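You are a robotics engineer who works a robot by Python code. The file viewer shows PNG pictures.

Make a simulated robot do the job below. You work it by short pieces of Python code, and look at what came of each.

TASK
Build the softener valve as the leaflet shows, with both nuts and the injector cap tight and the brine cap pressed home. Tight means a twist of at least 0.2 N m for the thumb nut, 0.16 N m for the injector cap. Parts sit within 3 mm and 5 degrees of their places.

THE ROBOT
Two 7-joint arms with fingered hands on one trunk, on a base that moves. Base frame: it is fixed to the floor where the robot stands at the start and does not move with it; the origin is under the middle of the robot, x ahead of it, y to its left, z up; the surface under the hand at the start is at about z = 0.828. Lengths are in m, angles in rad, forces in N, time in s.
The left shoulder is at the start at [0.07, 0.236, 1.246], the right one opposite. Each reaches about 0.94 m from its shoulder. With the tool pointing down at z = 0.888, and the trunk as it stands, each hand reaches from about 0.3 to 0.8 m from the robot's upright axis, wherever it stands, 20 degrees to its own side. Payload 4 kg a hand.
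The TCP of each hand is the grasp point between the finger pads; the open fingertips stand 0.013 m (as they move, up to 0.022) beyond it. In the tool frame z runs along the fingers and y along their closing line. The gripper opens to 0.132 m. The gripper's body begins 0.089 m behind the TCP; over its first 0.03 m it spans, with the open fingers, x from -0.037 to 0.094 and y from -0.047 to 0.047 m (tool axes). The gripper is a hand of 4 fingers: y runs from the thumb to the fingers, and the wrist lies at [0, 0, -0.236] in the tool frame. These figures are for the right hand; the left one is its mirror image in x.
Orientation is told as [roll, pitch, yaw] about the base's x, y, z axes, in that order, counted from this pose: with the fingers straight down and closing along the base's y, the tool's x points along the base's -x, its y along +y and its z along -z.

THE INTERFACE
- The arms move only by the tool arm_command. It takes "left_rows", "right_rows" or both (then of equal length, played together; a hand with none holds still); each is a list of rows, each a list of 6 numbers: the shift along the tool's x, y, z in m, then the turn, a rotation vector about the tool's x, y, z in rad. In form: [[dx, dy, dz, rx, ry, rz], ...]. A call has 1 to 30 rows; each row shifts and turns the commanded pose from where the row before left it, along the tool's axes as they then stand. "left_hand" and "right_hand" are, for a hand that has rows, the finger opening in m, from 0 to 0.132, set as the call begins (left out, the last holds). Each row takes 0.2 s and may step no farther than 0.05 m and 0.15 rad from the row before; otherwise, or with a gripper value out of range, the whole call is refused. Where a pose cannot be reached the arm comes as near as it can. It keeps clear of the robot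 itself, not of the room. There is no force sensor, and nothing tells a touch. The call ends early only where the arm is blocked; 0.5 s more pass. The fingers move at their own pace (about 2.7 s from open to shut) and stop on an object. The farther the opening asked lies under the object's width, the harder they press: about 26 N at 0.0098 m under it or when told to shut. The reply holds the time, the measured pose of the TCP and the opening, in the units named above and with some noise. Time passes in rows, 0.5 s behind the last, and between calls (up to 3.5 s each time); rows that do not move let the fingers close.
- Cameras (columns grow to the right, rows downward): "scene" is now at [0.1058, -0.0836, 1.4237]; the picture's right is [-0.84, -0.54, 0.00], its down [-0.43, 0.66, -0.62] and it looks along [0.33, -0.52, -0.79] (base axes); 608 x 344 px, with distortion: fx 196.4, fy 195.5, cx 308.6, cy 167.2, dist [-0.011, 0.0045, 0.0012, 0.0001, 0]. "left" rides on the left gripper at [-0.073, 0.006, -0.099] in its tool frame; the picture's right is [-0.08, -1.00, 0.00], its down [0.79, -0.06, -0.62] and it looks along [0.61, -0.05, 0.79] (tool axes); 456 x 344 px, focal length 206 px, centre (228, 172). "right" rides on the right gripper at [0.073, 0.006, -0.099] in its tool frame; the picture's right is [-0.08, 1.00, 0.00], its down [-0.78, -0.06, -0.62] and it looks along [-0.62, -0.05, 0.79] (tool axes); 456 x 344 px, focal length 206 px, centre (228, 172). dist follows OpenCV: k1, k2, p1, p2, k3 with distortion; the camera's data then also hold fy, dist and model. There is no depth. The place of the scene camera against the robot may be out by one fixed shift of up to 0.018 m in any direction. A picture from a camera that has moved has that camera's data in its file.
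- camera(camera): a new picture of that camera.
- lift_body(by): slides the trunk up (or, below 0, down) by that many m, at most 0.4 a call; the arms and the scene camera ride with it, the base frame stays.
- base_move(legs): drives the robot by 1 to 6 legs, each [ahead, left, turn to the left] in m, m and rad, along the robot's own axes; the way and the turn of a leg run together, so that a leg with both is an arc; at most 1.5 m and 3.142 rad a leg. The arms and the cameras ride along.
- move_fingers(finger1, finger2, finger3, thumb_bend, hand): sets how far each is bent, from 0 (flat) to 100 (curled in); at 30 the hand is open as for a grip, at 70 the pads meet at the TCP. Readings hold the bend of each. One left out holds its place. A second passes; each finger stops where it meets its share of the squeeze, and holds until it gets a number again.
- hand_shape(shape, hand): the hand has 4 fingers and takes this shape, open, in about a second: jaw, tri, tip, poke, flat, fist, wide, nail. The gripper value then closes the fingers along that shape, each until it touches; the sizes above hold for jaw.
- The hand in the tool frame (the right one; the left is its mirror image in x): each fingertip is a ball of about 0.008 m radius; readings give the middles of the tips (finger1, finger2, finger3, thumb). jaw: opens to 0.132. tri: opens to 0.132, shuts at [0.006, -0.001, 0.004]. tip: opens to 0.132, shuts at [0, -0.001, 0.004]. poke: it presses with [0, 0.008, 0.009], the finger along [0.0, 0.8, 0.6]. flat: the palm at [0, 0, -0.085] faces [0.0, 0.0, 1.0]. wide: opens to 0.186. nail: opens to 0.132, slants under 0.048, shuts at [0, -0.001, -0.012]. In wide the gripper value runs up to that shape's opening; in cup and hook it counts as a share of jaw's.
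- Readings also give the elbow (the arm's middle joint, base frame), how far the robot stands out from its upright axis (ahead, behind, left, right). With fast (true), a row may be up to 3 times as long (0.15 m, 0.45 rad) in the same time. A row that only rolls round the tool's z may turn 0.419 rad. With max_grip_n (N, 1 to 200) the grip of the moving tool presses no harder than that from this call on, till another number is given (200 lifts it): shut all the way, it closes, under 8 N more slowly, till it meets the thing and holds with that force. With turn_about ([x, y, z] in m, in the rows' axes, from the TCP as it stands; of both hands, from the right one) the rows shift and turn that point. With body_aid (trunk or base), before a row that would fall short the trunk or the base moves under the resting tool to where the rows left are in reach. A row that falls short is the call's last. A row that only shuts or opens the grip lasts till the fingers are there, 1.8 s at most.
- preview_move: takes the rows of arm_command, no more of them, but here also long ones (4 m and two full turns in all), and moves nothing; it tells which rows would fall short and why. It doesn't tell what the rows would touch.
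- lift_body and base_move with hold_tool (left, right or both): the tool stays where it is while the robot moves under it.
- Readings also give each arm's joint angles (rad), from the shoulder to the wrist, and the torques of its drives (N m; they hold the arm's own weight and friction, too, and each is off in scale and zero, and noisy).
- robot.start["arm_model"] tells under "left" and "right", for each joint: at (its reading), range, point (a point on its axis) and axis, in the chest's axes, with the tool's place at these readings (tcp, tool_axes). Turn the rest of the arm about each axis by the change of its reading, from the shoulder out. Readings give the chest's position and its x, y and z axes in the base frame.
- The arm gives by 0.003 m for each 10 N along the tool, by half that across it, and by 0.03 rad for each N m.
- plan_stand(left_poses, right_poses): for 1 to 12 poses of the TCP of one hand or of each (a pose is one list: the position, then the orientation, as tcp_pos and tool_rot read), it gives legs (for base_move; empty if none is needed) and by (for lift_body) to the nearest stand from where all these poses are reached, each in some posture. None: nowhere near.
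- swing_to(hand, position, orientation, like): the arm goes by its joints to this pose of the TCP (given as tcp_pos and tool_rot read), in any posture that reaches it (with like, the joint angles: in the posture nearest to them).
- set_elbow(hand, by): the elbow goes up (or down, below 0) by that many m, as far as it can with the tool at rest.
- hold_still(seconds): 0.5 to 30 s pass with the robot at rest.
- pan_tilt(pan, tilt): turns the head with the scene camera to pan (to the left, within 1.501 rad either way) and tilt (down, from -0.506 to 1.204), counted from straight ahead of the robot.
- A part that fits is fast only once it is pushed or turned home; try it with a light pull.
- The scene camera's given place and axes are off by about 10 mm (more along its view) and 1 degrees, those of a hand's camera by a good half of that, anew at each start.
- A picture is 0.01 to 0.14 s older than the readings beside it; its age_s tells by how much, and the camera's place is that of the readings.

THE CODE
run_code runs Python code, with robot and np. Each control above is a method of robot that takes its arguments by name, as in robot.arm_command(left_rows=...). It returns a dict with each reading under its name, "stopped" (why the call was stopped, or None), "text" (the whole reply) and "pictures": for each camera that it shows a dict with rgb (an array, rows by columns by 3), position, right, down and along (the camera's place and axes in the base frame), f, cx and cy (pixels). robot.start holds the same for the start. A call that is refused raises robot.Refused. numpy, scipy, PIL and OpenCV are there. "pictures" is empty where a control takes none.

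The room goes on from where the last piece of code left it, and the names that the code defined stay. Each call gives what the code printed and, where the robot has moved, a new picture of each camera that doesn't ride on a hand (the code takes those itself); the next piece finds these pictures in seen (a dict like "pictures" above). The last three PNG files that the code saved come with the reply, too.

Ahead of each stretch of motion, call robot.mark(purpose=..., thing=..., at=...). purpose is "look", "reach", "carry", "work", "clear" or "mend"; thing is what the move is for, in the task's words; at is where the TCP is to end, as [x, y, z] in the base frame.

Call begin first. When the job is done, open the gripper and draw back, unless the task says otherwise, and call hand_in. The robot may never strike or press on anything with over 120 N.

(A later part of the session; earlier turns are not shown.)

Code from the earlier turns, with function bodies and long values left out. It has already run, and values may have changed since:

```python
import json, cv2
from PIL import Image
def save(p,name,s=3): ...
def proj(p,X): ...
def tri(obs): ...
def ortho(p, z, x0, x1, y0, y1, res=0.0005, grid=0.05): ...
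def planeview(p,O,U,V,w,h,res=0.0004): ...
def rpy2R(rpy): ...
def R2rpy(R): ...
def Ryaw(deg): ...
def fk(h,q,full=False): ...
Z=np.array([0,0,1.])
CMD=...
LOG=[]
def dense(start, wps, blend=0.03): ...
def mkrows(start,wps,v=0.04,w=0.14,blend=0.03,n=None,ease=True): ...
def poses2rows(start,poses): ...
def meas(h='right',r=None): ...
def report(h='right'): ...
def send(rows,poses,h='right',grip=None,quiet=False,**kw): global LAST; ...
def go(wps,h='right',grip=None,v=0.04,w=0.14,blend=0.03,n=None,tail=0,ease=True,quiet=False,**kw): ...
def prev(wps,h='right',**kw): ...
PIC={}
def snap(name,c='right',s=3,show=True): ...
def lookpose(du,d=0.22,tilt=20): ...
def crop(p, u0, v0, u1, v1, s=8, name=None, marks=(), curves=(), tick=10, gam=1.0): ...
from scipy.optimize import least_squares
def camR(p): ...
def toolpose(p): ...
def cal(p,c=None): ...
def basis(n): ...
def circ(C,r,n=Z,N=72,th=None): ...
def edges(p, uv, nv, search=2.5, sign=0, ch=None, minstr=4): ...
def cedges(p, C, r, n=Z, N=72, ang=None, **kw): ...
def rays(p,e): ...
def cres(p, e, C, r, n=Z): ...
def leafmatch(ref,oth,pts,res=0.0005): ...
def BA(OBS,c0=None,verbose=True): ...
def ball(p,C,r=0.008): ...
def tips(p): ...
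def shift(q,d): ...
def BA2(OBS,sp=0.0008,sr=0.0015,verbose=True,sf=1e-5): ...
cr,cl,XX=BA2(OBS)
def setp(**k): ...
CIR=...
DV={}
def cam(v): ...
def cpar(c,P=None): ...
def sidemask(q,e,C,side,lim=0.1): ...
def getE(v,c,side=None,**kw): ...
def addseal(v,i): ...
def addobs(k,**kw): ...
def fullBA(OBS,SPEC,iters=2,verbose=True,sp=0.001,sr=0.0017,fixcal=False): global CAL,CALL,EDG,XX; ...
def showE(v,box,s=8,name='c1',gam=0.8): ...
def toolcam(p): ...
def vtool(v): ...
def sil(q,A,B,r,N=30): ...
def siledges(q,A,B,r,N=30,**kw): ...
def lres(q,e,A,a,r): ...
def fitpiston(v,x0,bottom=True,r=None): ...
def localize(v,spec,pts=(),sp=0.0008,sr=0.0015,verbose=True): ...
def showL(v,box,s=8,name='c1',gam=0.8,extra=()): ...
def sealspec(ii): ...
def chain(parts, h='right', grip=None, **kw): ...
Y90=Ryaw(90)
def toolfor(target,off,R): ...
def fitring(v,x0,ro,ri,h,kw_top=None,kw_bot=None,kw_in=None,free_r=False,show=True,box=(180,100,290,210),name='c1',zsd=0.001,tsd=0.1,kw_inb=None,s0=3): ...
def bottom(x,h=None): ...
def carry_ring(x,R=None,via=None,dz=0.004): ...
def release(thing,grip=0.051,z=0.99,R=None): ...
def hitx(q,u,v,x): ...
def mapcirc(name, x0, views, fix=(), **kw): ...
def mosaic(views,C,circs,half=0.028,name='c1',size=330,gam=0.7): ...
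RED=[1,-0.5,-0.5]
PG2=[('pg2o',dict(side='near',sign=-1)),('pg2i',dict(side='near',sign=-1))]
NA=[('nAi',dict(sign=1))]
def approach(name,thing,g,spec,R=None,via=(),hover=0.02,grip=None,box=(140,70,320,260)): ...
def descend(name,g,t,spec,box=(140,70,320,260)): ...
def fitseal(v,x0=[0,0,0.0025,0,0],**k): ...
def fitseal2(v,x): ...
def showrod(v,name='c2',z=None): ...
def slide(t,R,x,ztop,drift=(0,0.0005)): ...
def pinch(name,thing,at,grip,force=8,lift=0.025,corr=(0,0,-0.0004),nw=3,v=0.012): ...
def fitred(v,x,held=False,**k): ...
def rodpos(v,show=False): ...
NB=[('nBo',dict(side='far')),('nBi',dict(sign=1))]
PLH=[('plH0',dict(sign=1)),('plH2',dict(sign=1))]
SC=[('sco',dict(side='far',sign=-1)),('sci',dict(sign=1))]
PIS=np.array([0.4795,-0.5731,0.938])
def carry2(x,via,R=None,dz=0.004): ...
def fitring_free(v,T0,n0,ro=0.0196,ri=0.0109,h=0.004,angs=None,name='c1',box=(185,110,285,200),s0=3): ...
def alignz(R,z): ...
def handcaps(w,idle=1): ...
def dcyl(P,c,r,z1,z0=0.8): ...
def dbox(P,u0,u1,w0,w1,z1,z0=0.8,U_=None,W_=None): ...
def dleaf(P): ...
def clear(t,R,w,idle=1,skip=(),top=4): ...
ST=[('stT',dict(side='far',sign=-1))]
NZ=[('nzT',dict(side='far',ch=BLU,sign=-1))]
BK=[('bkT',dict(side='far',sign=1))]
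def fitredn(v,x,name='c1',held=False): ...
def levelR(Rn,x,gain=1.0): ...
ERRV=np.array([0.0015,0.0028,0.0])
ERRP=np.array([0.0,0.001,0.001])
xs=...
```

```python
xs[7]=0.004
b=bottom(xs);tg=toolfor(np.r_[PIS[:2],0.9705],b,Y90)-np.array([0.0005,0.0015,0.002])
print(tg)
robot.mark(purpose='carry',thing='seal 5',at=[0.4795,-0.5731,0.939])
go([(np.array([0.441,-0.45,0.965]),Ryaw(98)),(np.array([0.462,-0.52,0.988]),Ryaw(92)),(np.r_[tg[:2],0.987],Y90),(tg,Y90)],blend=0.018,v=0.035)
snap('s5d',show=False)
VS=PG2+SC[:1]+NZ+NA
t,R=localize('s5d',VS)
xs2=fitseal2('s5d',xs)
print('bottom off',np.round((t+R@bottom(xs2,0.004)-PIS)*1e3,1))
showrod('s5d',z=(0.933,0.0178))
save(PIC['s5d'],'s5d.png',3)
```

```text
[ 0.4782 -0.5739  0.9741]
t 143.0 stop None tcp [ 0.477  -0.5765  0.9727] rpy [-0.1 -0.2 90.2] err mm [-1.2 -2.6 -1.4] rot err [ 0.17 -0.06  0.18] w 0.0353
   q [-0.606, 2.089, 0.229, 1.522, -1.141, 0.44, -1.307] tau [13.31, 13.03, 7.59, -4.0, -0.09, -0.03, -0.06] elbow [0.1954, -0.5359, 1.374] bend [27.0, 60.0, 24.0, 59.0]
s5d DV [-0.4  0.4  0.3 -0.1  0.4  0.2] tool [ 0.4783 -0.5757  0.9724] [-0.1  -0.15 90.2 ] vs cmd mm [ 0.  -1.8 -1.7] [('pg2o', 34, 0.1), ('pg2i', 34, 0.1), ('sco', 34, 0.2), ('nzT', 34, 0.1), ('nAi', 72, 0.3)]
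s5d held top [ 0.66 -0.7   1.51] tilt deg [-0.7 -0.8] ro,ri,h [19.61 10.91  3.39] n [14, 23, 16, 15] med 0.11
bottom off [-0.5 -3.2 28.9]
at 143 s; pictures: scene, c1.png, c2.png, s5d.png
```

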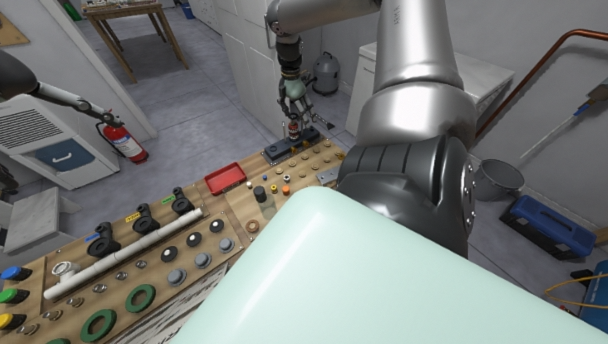

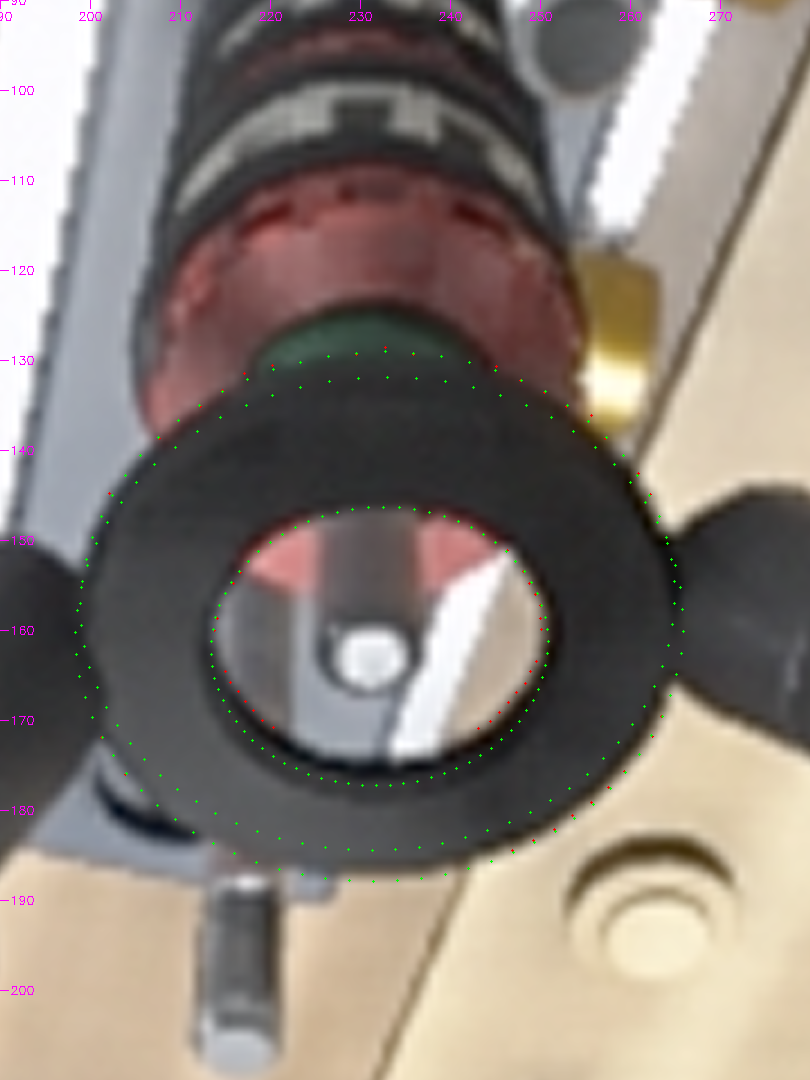

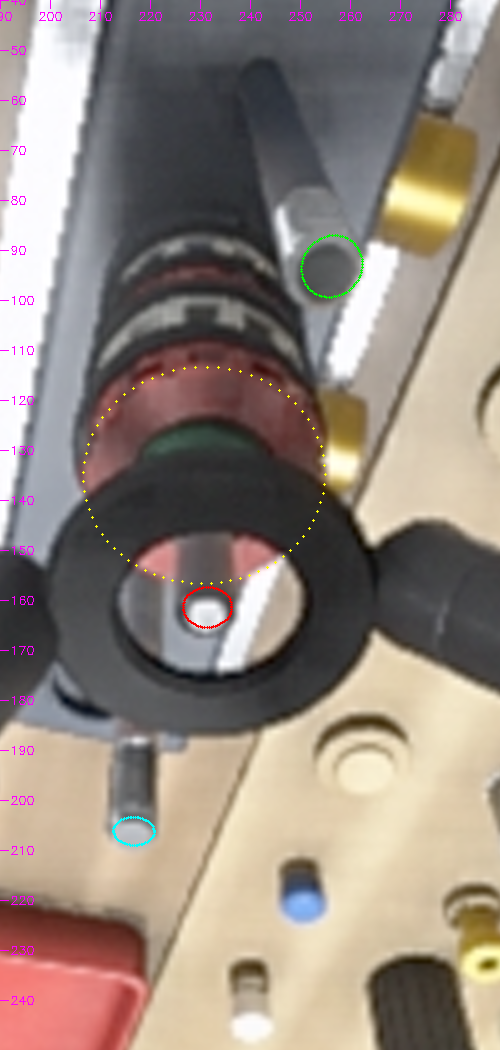

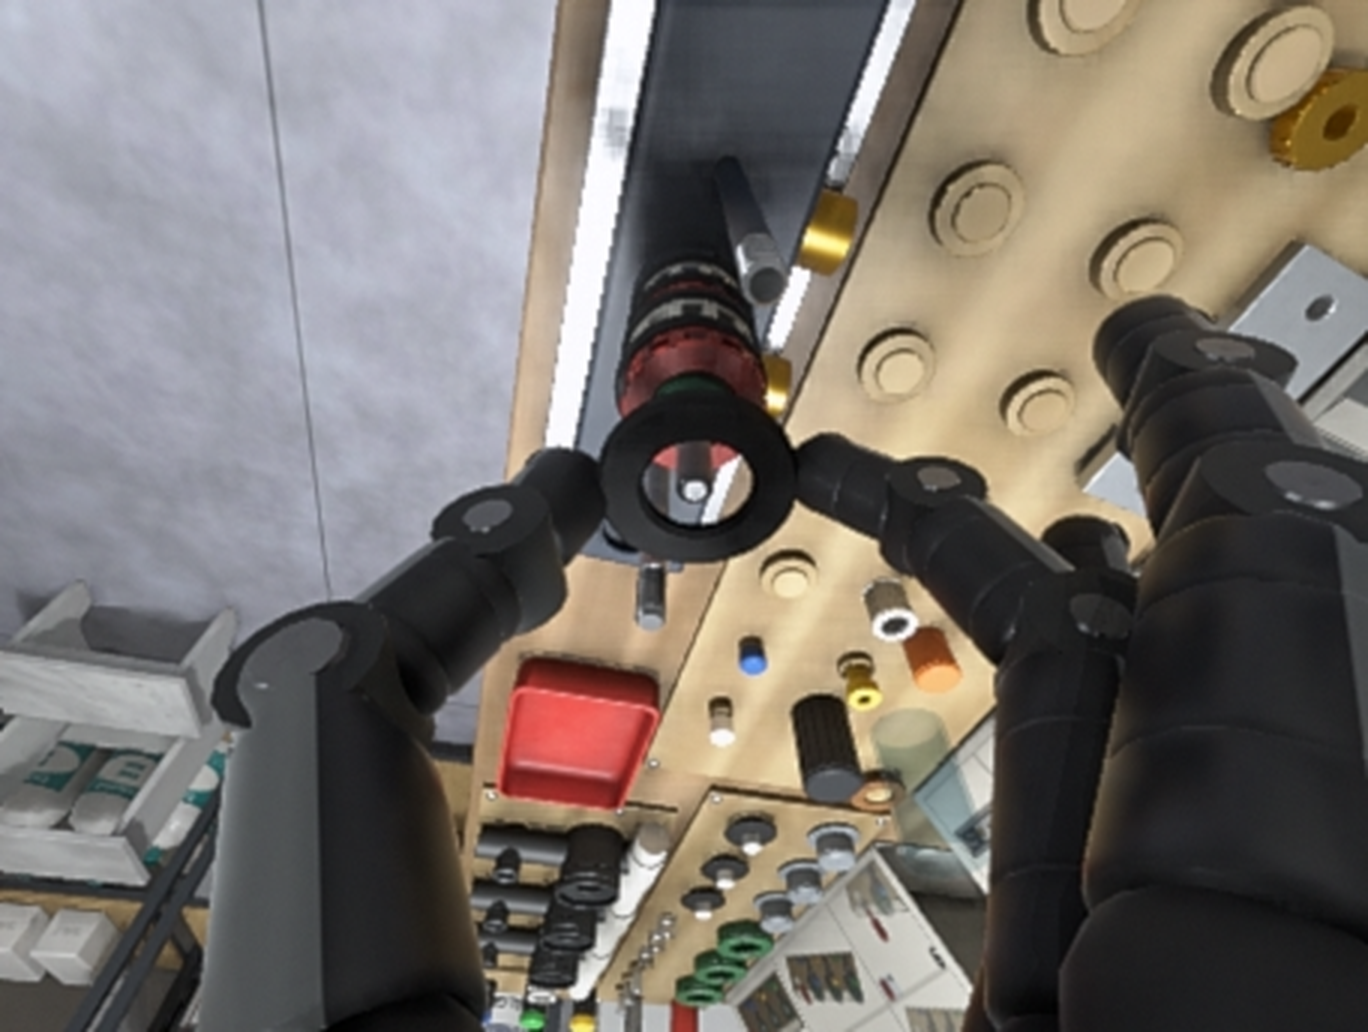

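```python
xs2[7]=0.004
b=t+R@bottom(xs2);c=CMD['right'][0]+np.r_[PIS[:2]-b[:2]-np.array([0,0.0005]),0]
go([(c+[0,0,-0.003],Y90),(c+[0,0,0.9405-b[2]],Y90)],v=0.012,blend=0)
snap('s5e',show=False)
t,R=localize('s5e',VS)
xs3=fitseal2('s5e',xs2);xs3[7]=0.004
print('bottom off',np.round((t+R@bottom(xs3)-PIS)*1e3,1))
showrod('s5e',z=(0.933,0.0178))
```

```text
t 144.2 stop None tcp [ 0.4786 -0.5736  0.9484] rpy [-0.2 -0.1 90.1] err mm [-0.1 -2.4  0.7] rot err [ 0.11 -0.17  0.13] w 0.0353
   q [-0.67, 2.084, 0.241, 1.525, -1.086, 0.414, -1.279] tau [13.88, 12.16, 6.92, -3.63, -0.04, -0.09, -0.19] elbow [0.2027, -0.5324, 1.3639] bend [27.0, 60.0, 24.0, 59.0]
s5e DV [-0.1  0.8 -0.1  0.5 -0.5  0.1] tool [ 0.4805 -0.5715  0.9476] [-0.16 -0.11 90.2 ] vs cmd mm [ 1.8 -0.2 -0.2] [('pg2o', 34, 0.1), ('pg2i', 34, 0.1), ('sco', 33, 0.1), ('nzT', 34, 0.1)]
s5e held top [ 0.43 -0.95  1.67] tilt deg [-0.6  0.3] ro,ri,h [19.57 10.95  3.57] n [15, 13, 7, 12] med 0.12
bottom off [1.9 1.3 3.9]
at 144 s; pictures: scene, c1.png, c2.png
```

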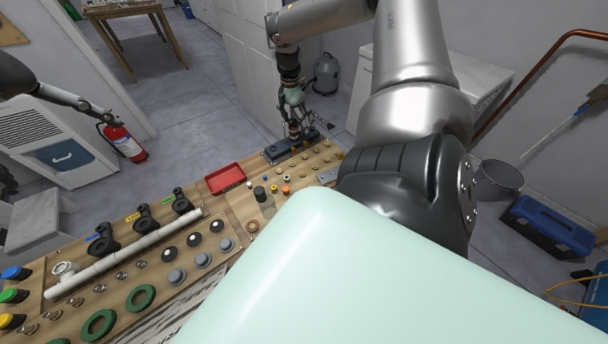

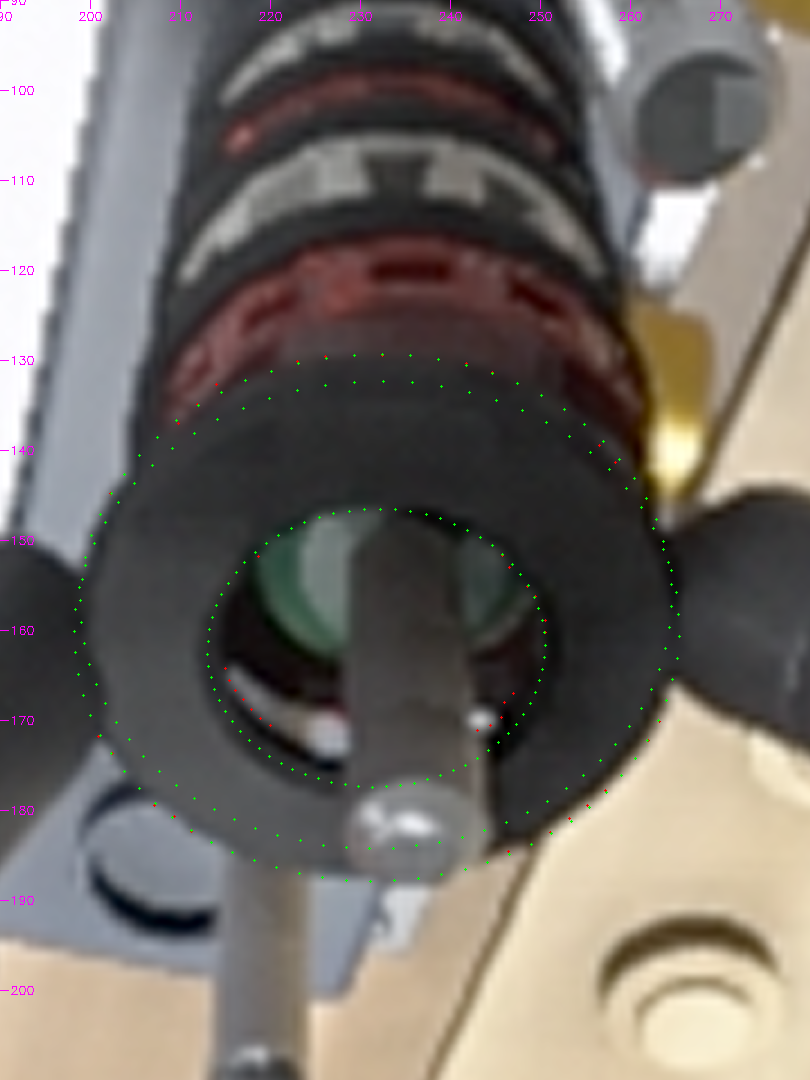

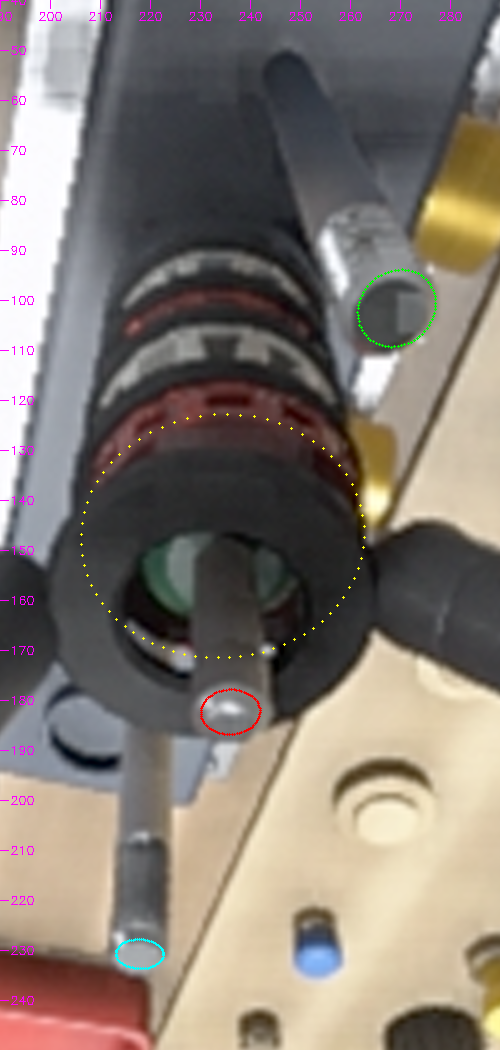

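```python
b=t+R@bottom(xs3);c=CMD['right'][0]+np.r_[(PIS[:2]-b[:2])*0.9,0]
go([(c+[0,0,-0.0025],Y90),(c+[0,0,0.9325-b[2]],Y90)],v=0.005,blend=0,ease=False)
snap('s5f',show=False)
t,R=localize('s5f',VS)
xs4=fitseal2('s5f',xs3);xs4[7]=0.004
print('bottom off',np.round((t+R@bottom(xs4)-PIS)*1e3,1))
showrod('s5f',z=(0.937,0.0196))
```

```text
t 145.3 stop None tcp [ 0.478  -0.5734  0.9394] rpy [-0.2 -0.1 90.2] err mm [ 1. -1.  1.] rot err [ 0.11 -0.23  0.18] w 0.0353
   q [-0.682, 2.075, 0.239, 1.529, -1.07, 0.403, -1.276] tau [13.29, 12.21, 7.0, -3.16, -0.21, -0.08, -0.1] elbow [0.204, -0.5354, 1.3618] bend [27.0, 60.0, 24.0, 59.0]
s5f DV [-0.3  0.4 -0.2 -0.3 -0.2 -0.4] tool [ 0.4789 -0.5727  0.9384] [-0.19 -0.11 90.16] vs cmd mm [ 2.  -0.3  0.1] [('pg2o', 34, 0.1), ('pg2i', 34, 0.2), ('sco', 33, 0.2), ('nzT', 34, 0.1)]
s5f held top [ 0.38 -0.72  1.78] tilt deg [ 0.1 -0.8] ro,ri,h [19.64 10.66  3.62] n [16, 14, 12, 15] med 0.24
bottom off [ 0.2  0.  -5.3]
at 145 s; pictures: scene, c1.png, c2.png
```

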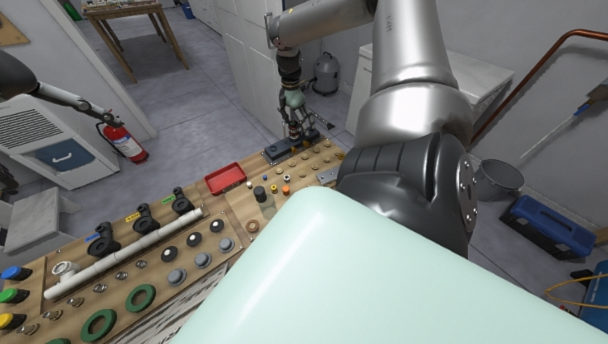

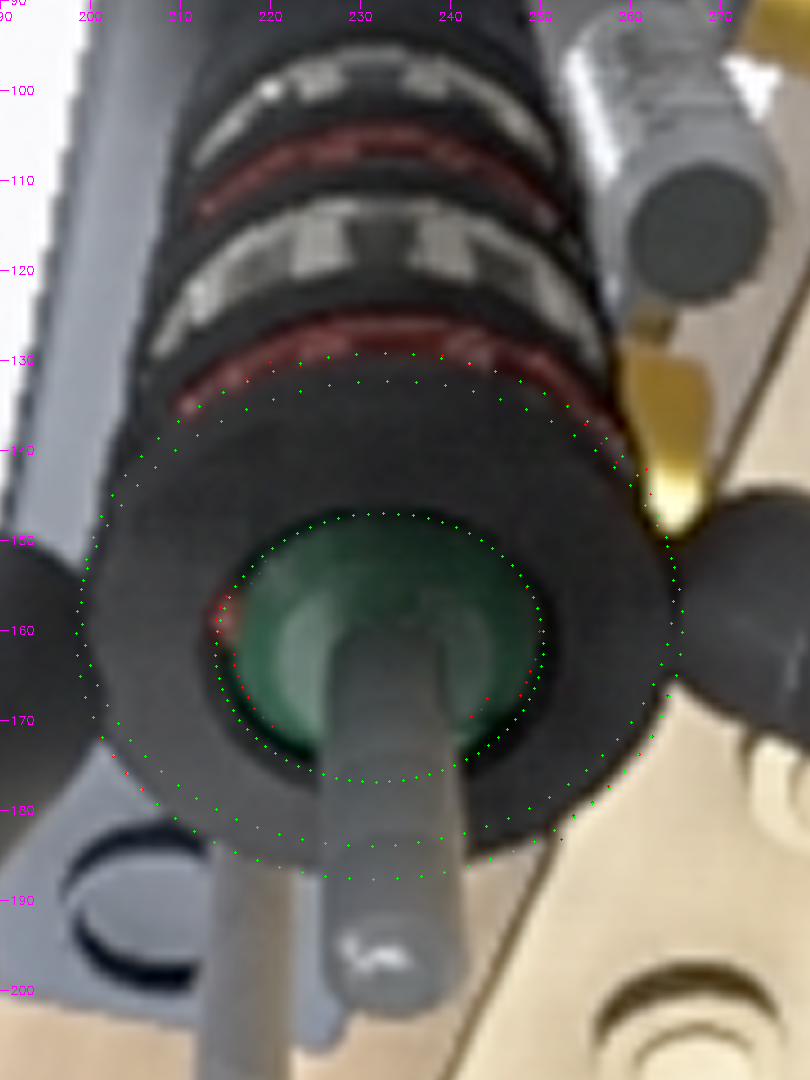

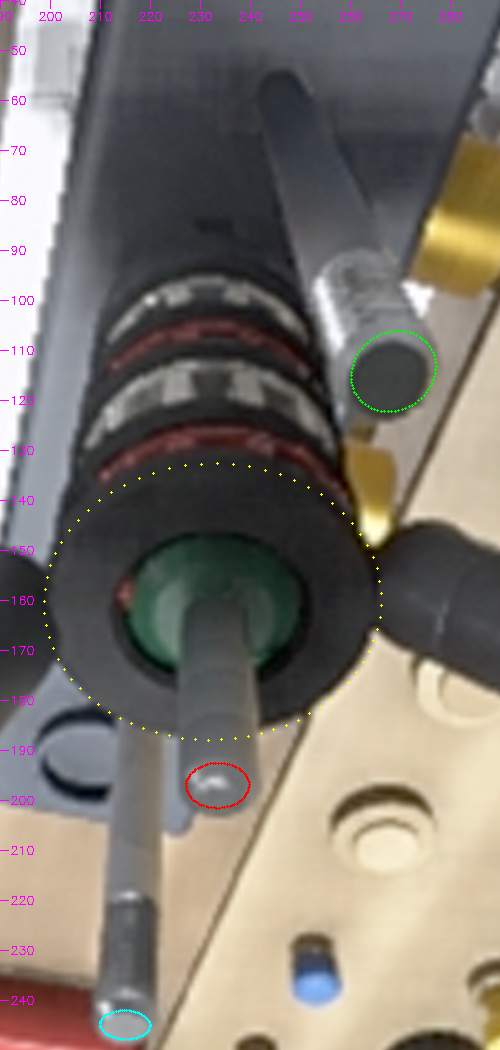

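```python
print([v for v in PIC if v in DV])
vs=[]
for v in PIC:
    if v in DV:
        q=cam(v);C=np.array([0.35,-0.26,0.865]);d=(C-q['position'])@q['along']
        if d>0.02:
            uv=proj(q,C)
            if 0<uv[0]<456 and 0<uv[1]<344: vs.append(v);print(v,np.round(uv),round(d,3),np.round(q['position'],3))
```

```text
['leafA', 'leafB', 'r0', 'p1', 'p2', 'p3', 'p4', 'p5', 'p6', 'p7', 's1a', 's1b', 's1d', 's1e', 's1g', 'w1a', 'w1b', 'w1d', 'w1g', 's2a', 's2b', 's2d', 's2g', 'r1a', 'r1b', 'r1d', 'r1g', 's3a', 's3b', 's3d', 's3e', 's3g', 'w2a', 'w2b', 'w2d', 'w2g', 's4a', 's4b', 's4d', 's4m', 's4n', 's4p', 's4e', 's4g', 'r2a', 'r2b', 'r2n', 'r2o', 'r2d', 'r2e', 'r2f', 'r2g', 's5a', 's5b', 's5d', 's5e', 's5f']
leafB [42. 14.] 0.164 [ 0.36  -0.418  1.063]
r0 [354.  51.] 0.384 [ 0.276 -0.492  1.305]
p1 [150. 261.] 0.414 [ 0.233 -0.669  1.082]
p2 [138. 307.] 0.35 [ 0.238 -0.668  1.002]
p3 [138. 307.] 0.351 [ 0.237 -0.67   1.002]
p4 [278. 261.] 0.415 [ 0.491 -0.643  1.084]
p5 [281. 280.] 0.383 [ 0.487 -0.643  1.045]
p6 [283. 289.] 0.37 [ 0.488 -0.641  1.03 ]
p7 [277. 257.] 0.419 [ 0.487 -0.642  1.092]
s1d [314. 273.] 0.372 [ 0.476 -0.644  1.045]
s1e [321. 296.] 0.344 [ 0.478 -0.645  1.011]
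s1g [308. 254.] 0.404 [ 0.479 -0.645  1.086]
w1a [223. 329.] 0.315 [ 0.314 -0.641  0.967]
w1d [313. 270.] 0.377 [ 0.477 -0.644  1.053]
w1g [307. 253.] 0.404 [ 0.476 -0.644  1.087]
s2a [265. 338.] 0.317 [ 0.376 -0.659  0.959]
s2d [315. 275.] 0.37 [ 0.477 -0.644  1.045]
s2g [307. 252.] 0.405 [ 0.478 -0.644  1.089]
r1a [234. 303.] 0.235 [ 0.36  -0.522  0.96 ]
r1b [236. 322.] 0.222 [ 0.361 -0.524  0.942]
r1d [314. 274.] 0.371 [ 0.476 -0.644  1.045]
r1g [308. 253.] 0.402 [ 0.478 -0.642  1.087]
s3a [377. 311.] 0.247 [ 0.366 -0.595  0.958]
s3b [388. 330.] 0.232 [ 0.367 -0.595  0.939]
s3d [317. 274.] 0.37 [ 0.481 -0.643  1.045]
s3e [323. 300.] 0.337 [ 0.476 -0.643  1.003]
s3g [307. 253.] 0.403 [ 0.477 -0.643  1.086]
w2d [314. 270.] 0.375 [ 0.477 -0.642  1.053]
w2g [307. 254.] 0.404 [ 0.476 -0.646  1.086]
s4a [302. 310.] 0.244 [ 0.415 -0.545  0.958]
s4b [308. 330.] 0.229 [ 0.416 -0.546  0.939]
s4d [316. 275.] 0.366 [ 0.478 -0.64   1.043]
s4m [317. 275.] 0.366 [ 0.478 -0.641  1.042]
s4p [314. 274.] 0.37 [ 0.478 -0.642  1.044]
s4e [319. 287.] 0.353 [ 0.479 -0.644  1.022]
s4g [307. 252.] 0.404 [ 0.478 -0.643  1.087]
r2a [239. 279.] 0.216 [ 0.571 -0.272  0.967]
r2b [240. 312.] 0.194 [ 0.573 -0.272  0.939]
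r2n [239. 295.] 0.205 [ 0.573 -0.273  0.952]
r2o [246. 332.] 0.181 [ 0.571 -0.277  0.922]
r2d [312. 262.] 0.387 [ 0.468 -0.646  1.067]
r2e [316. 278.] 0.365 [ 0.474 -0.644  1.038]
r2f [321. 289.] 0.348 [ 0.475 -0.642  1.018]
r2g [306. 251.] 0.405 [ 0.474 -0.643  1.089]
s5a [281. 294.] 0.225 [ 0.452 -0.489  0.961]
s5b [289. 314.] 0.208 [ 0.455 -0.487  0.941]
s5d [309. 262.] 0.392 [ 0.477 -0.646  1.069]
s5e [315. 274.] 0.369 [ 0.479 -0.642  1.044]
s5f [316. 280.] 0.363 [ 0.477 -0.643  1.035]
at 145 s; pictures: none, as the robot has not moved
```

```python
def mos2(views,C,curves,half=0.06,size=450,name='c1',gam=0.8,per=3):
    ims=[]
    for v in views:
        q=cam(v);c=proj(q,np.asarray(C));h=half*q['f']/((np.asarray(C)-q['position'])@q['along']);s=size/(2*h)
        im=crop(PIC[v],c[0]-h,c[1]-h,c[0]+h,c[1]+h,s,curves=[proj(q,k) for k in curves],gam=gam)
        im=cv2.resize(im,(size,size));cv2.putText(im,v,(size-70,size-8),0,0.5,(255,255,0),1);ims.append(im)
    while len(ims)%per and len(ims)>per: ims.append(np.zeros_like(ims[0]))
    out=np.vstack([np.hstack(ims[i:i+per]) for i in range(0,len(ims),per)])
    Image.fromarray(out).save(name+'.png')
mos2(['r2a','r2n','r2o','s5a','r1a','s4a','r0','leafB','p1'],[0.35,-0.26,0.865],[circ([0.35,-0.26,0.828],0.024),circ([0.35,-0.26,0.90],0.024)],half=0.07)
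```

```text
at 145 s; pictures: c1.png
```

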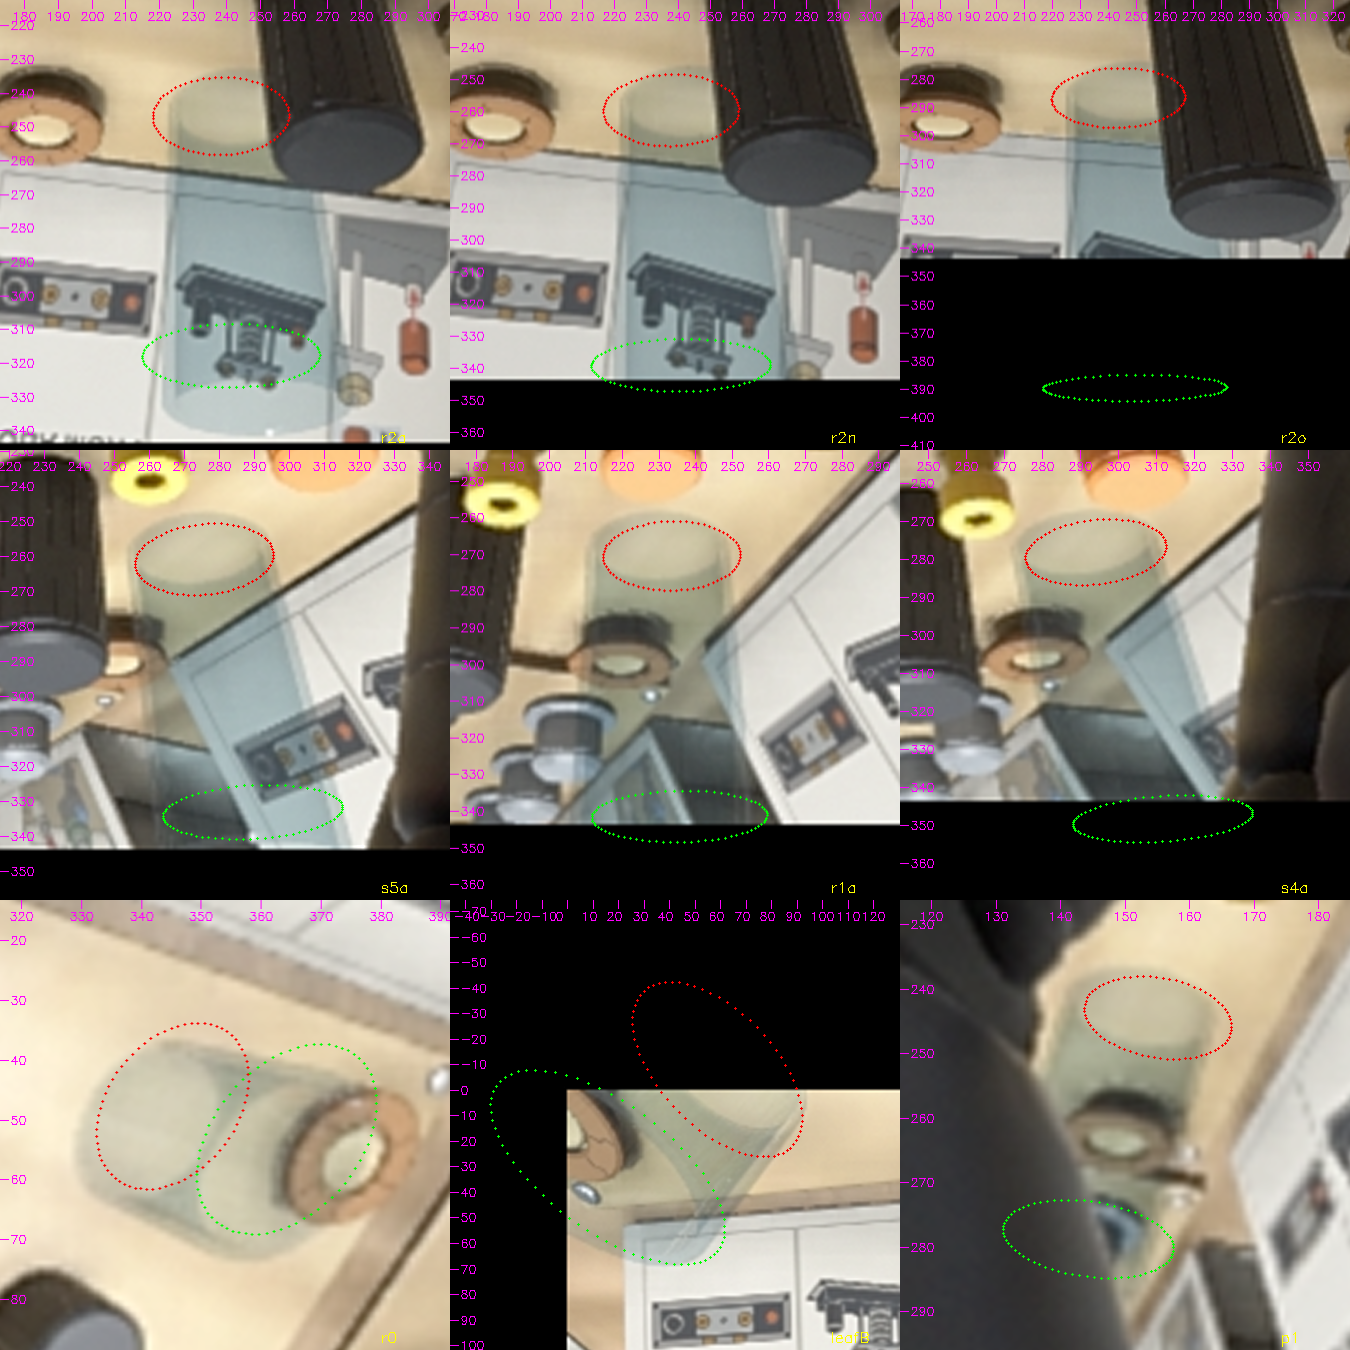

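```python
x=np.array([0.3535,-0.2645,0.0235])
views=['r2a','r2n','r2o','s5a','s5b','r1a','r1b','s4a','s4b','s3a','s5d','s5e','s5f','leafB']
for it in range(3):
    E=[]
    for v in views:
        q=cam(v)
        e=siledges(q,np.r_[x[:2],0.83],np.r_[x[:2],0.90],x[2],N=40,search=[3,1.8,1.3][it],sign=1,ch=[1,0,0])
        if len(e): E.append((v,e))
    r=least_squares(lambda y:np.concatenate([lres(cam(v),e,np.r_[y[:2],0.83],Z,y[2]) for v,e in E]),x,loss='cauchy',f_scale=0.3,x_scale=0.001);x=r.x
    print(x,[(v,len(e),round(float(np.median(np.abs(lres(cam(v),e,np.r_[x[:2],0.83],Z,x[2])))),2)) for v,e in E])
SLV=x.copy()
mos2(['r2a','r2n','s5d','s5a','r1a','s4a','r0','leafB','s5f'],np.r_[x[:2],0.868],[circ(np.r_[x[:2],0.828],x[2]),circ(np.r_[x[:2],0.908],x[2])],half=0.07)
```

```text
[ 0.3547 -0.2666  0.0244] [('r2a', 57, 0.35), ('r2n', 59, 0.59), ('r2o', 26, 0.27), ('s5a', 75, 0.33), ('s5b', 67, 0.22), ('r1a', 73, 0.42), ('r1b', 55, 0.36), ('s4a', 68, 0.29), ('s4b', 52, 0.2), ('s3a', 12, 0.85), ('s5d', 78, 0.24), ('s5e', 66, 0.31), ('s5f', 65, 0.34), ('leafB', 39, 0.81)]
[ 0.3548 -0.2667  0.0244] [('r2a', 61, 0.33), ('r2n', 57, 0.32), ('r2o', 38, 0.38), ('s5a', 74, 0.2), ('s5b', 62, 0.13), ('r1a', 71, 0.22), ('r1b', 59, 0.32), ('s4a', 64, 0.15), ('s4b', 50, 0.13), ('s3a', 11, 0.9), ('s5d', 67, 0.19), ('s5e', 58, 0.21), ('s5f', 53, 0.22), ('leafB', 39, 0.79)]
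[ 0.3548 -0.2667  0.0244] [('r2a', 61, 0.32), ('r2n', 57, 0.29), ('r2o', 38, 0.32), ('s5a', 70, 0.2), ('s5b', 60, 0.11), ('r1a', 69, 0.19), ('r1b', 58, 0.29), ('s4a', 61, 0.11), ('s4b', 49, 0.19), ('s3a', 8, 0.45), ('s5d', 59, 0.19), ('s5e', 49, 0.19), ('s5f', 47, 0.2), ('leafB', 38, 0.79)]
at 145 s; pictures: c1.png
```

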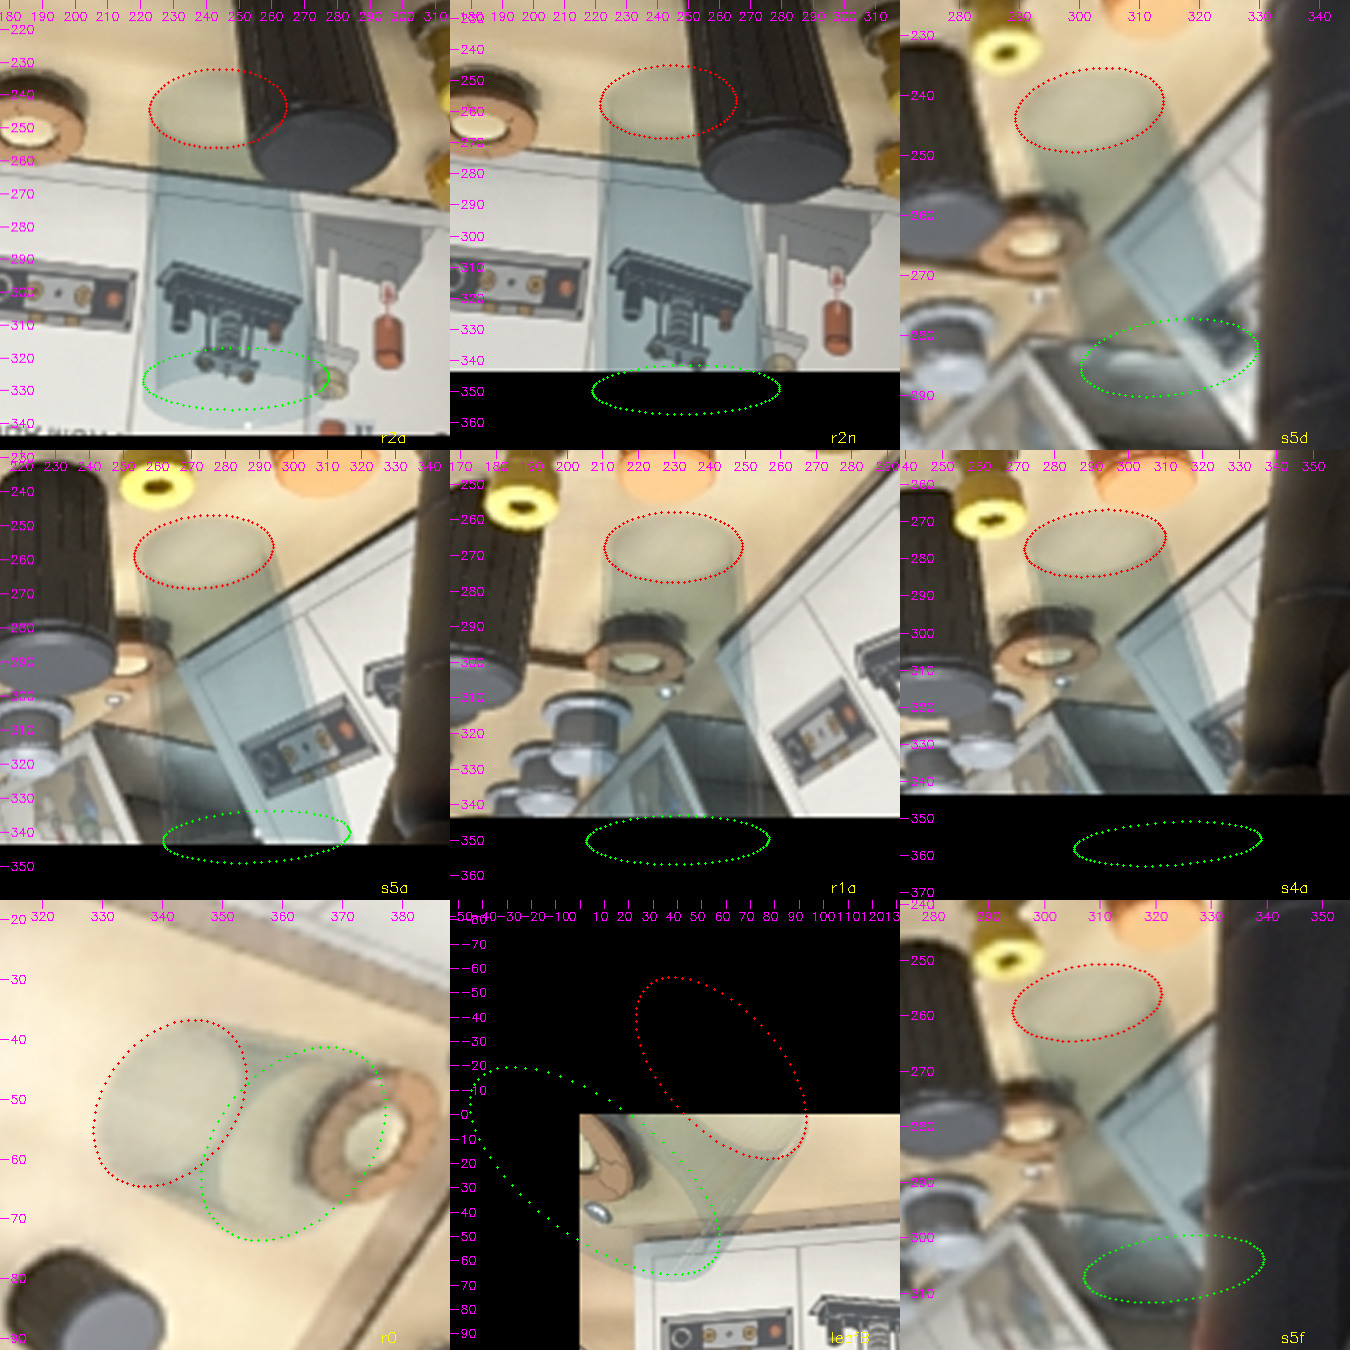

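```python
YB=Ryaw(70.5)
release('seal 5',grip=0.049,z=0.995,R=Ryaw(80))
robot.mark(purpose='reach',thing='clear sleeve',at=[0.3548,-0.2667,0.904])
LAST=robot.hand_shape(shape='jaw',hand='right');report()
snap('s5g',show=False);t,R=localize('s5g',VS)
showrod('s5g',z=(0.937,0.0196))
save(PIC['s5g'],'s5g.png',3)
print(LAST['right_fingertips'])
```

```text
t 147.5 stop None tcp [ 0.479  -0.5744  0.9972] rpy [-0.2 -0.3 80. ] err mm [ 2.  -2.   2.2] rot err [ 0.24 -0.28 -0.02] w 0.048
   q [-0.572, 2.08, 0.272, 1.515, -1.22, 0.442, -1.154] tau [12.45, 13.94, 7.46, -3.87, -0.1, 0.07, -0.14] elbow [0.1876, -0.5347, 1.3803] bend [2.0, 55.0, 4.0, 55.0]
t 148.4 stop None tcp [ 0.4788 -0.5743  0.9968] rpy [-0.2 -0.3 80.1] err mm [ 1.8 -1.9  1.8] rot err [ 0.24 -0.28  0.1 ] w 0.1316
   q [-0.574, 2.08, 0.272, 1.515, -1.22, 0.442, -1.154] tau [13.21, 13.57, 8.12, -3.49, -0.07, 0.01, -0.11] elbow [0.1876, -0.5347, 1.3803] bend [28.0, 30.0, 29.0, 32.0]
s5g DV [-0.1  0.3  0.2  0.9 -0.6  0.4] tool [ 0.4787 -0.5722  0.9951] [-0.26 -0.34 80.03] vs cmd mm [1.7 0.2 0.1] [('pg2o', 33, 0.1), ('pg2i', 34, 0.1), ('sco', 34, 0.2), ('nzT', 34, 0.1)]
[[0.0223, 0.0722, 0.0072], [-0.0006, 0.0743, 0.0063], [-0.0229, 0.0751, 0.0046], [-0.0003, -0.0726, 0.0045]]
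at 148 s; pictures: scene, c2.png, s5g.png
```

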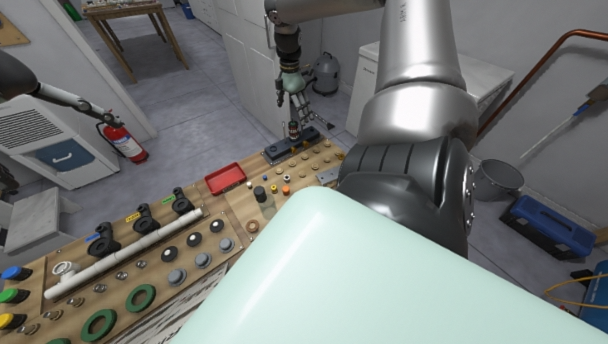

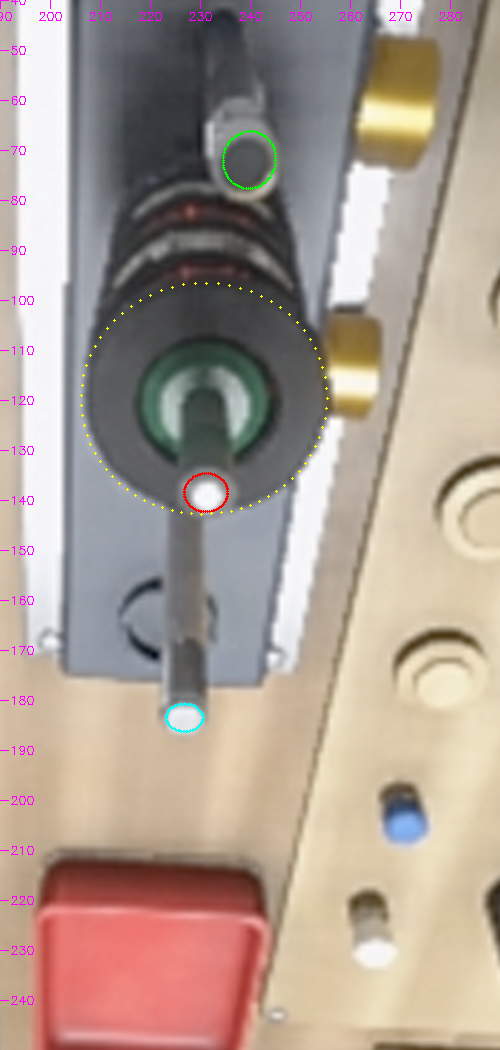

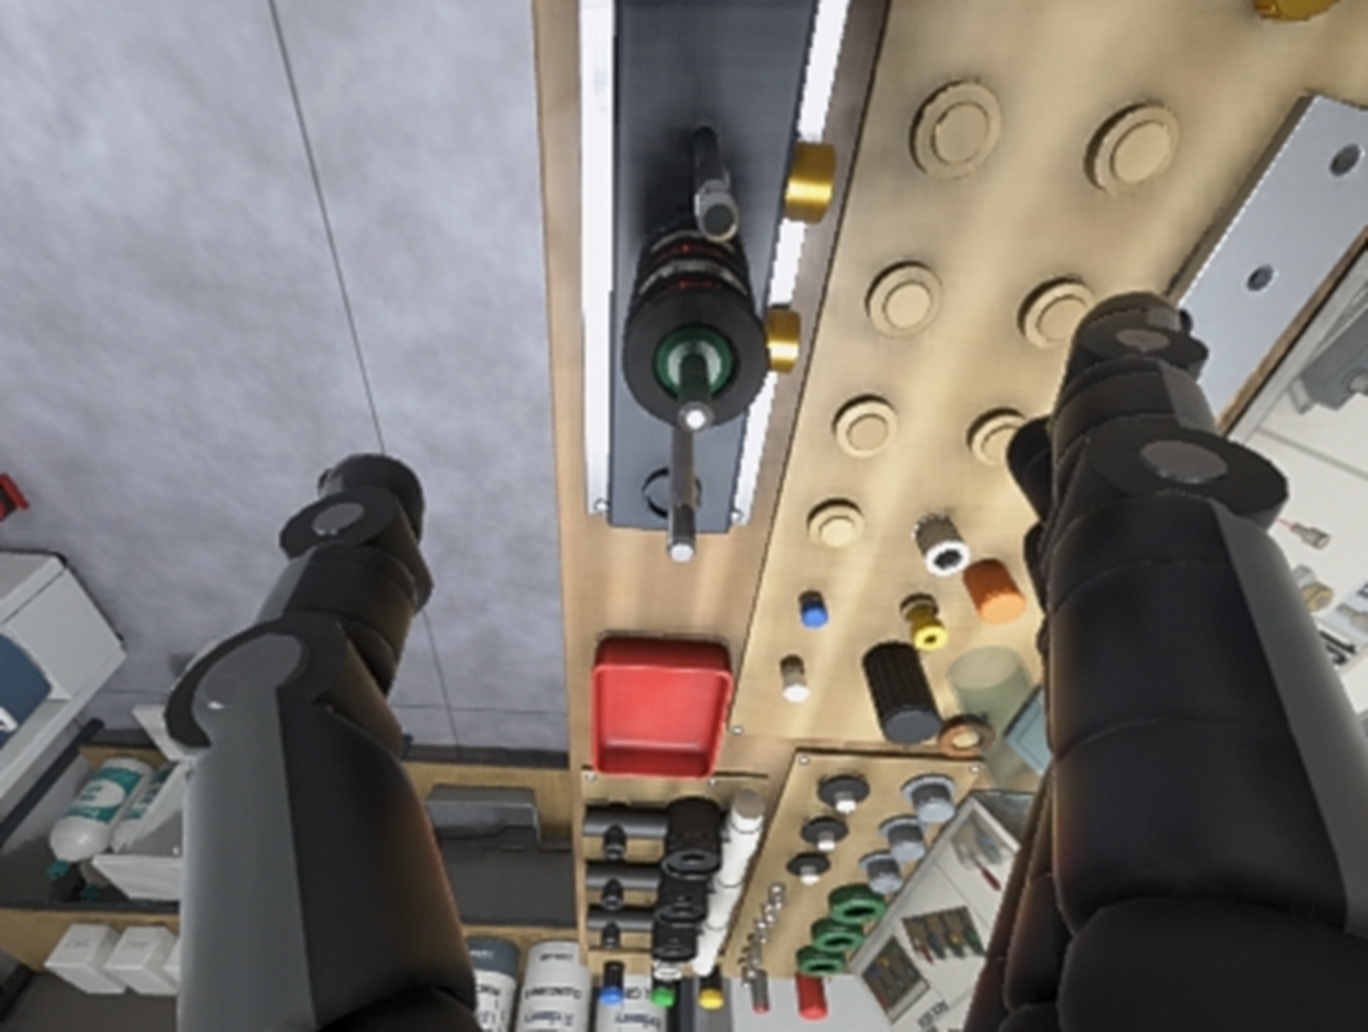

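```python
g=np.array([SLV[0],SLV[1],0.904])
go([(np.array([0.44,-0.47,0.998]),Ryaw(76)),(g+[0,0,0.075],YB),(g+[0,0,0.028],YB)],grip=0.068,v=0.045)
snap('sla',show=False)
SP=[('orT',dict(side='far',ch=RED,sign=-1)),('thi',dict(sign=1))]+BK
t,R=localize('sla',SP)
print(np.round((t-g)*1e3,1),LAST['right_fingertips'])
q=cam('sla')
crop(PIC['sla'],100,0,380,260,4,'c1',gam=0.8,curves=[proj(q,circ(np.r_[SLV[:2],0.828],SLV[2])),proj(q,circ(np.r_[SLV[:2],0.9105],SLV[2])),np.concatenate([e for c,e in PIC['sla']['E']])])
save(PIC['sla'],'sla.png',3)
```

```text
t 151.6 stop None tcp [ 0.3576 -0.2676  0.9328] rpy [ 0.1  0.1 70.5] err mm [ 2.8 -0.9  0.8] rot err [-0.03  0.07 -0.03] w 0.0683
   q [-0.78, 2.279, 0.6, 2.449, -1.009, 0.08, 0.134] tau [11.03, 5.75, 6.15, -1.7, 0.05, 0.12, -0.18] elbow [0.2609, -0.4882, 1.3998] bend [50.0, 49.0, 49.0, 49.0]
sla DV [ 0.6  1.  -0.5  1.7  0.1 -1.7] tool [ 0.3584 -0.2668  0.9333] [ 0.1  -0.05 70.5 ] vs cmd mm [ 3.6 -0.1  1.3] [('orT', 6, 0.07), ('thi', 51, 0.63), ('bkT', 34, 0.15)]
[ 3.6 -0.1 29.3] [[0.023, 0.0425, 0.005], [-0.0007, 0.042, 0.0056], [-0.0234, 0.0416, 0.0049], [0.0003, -0.0443, 0.0027]]
at 152 s; pictures: scene, c1.png, sla.png
```

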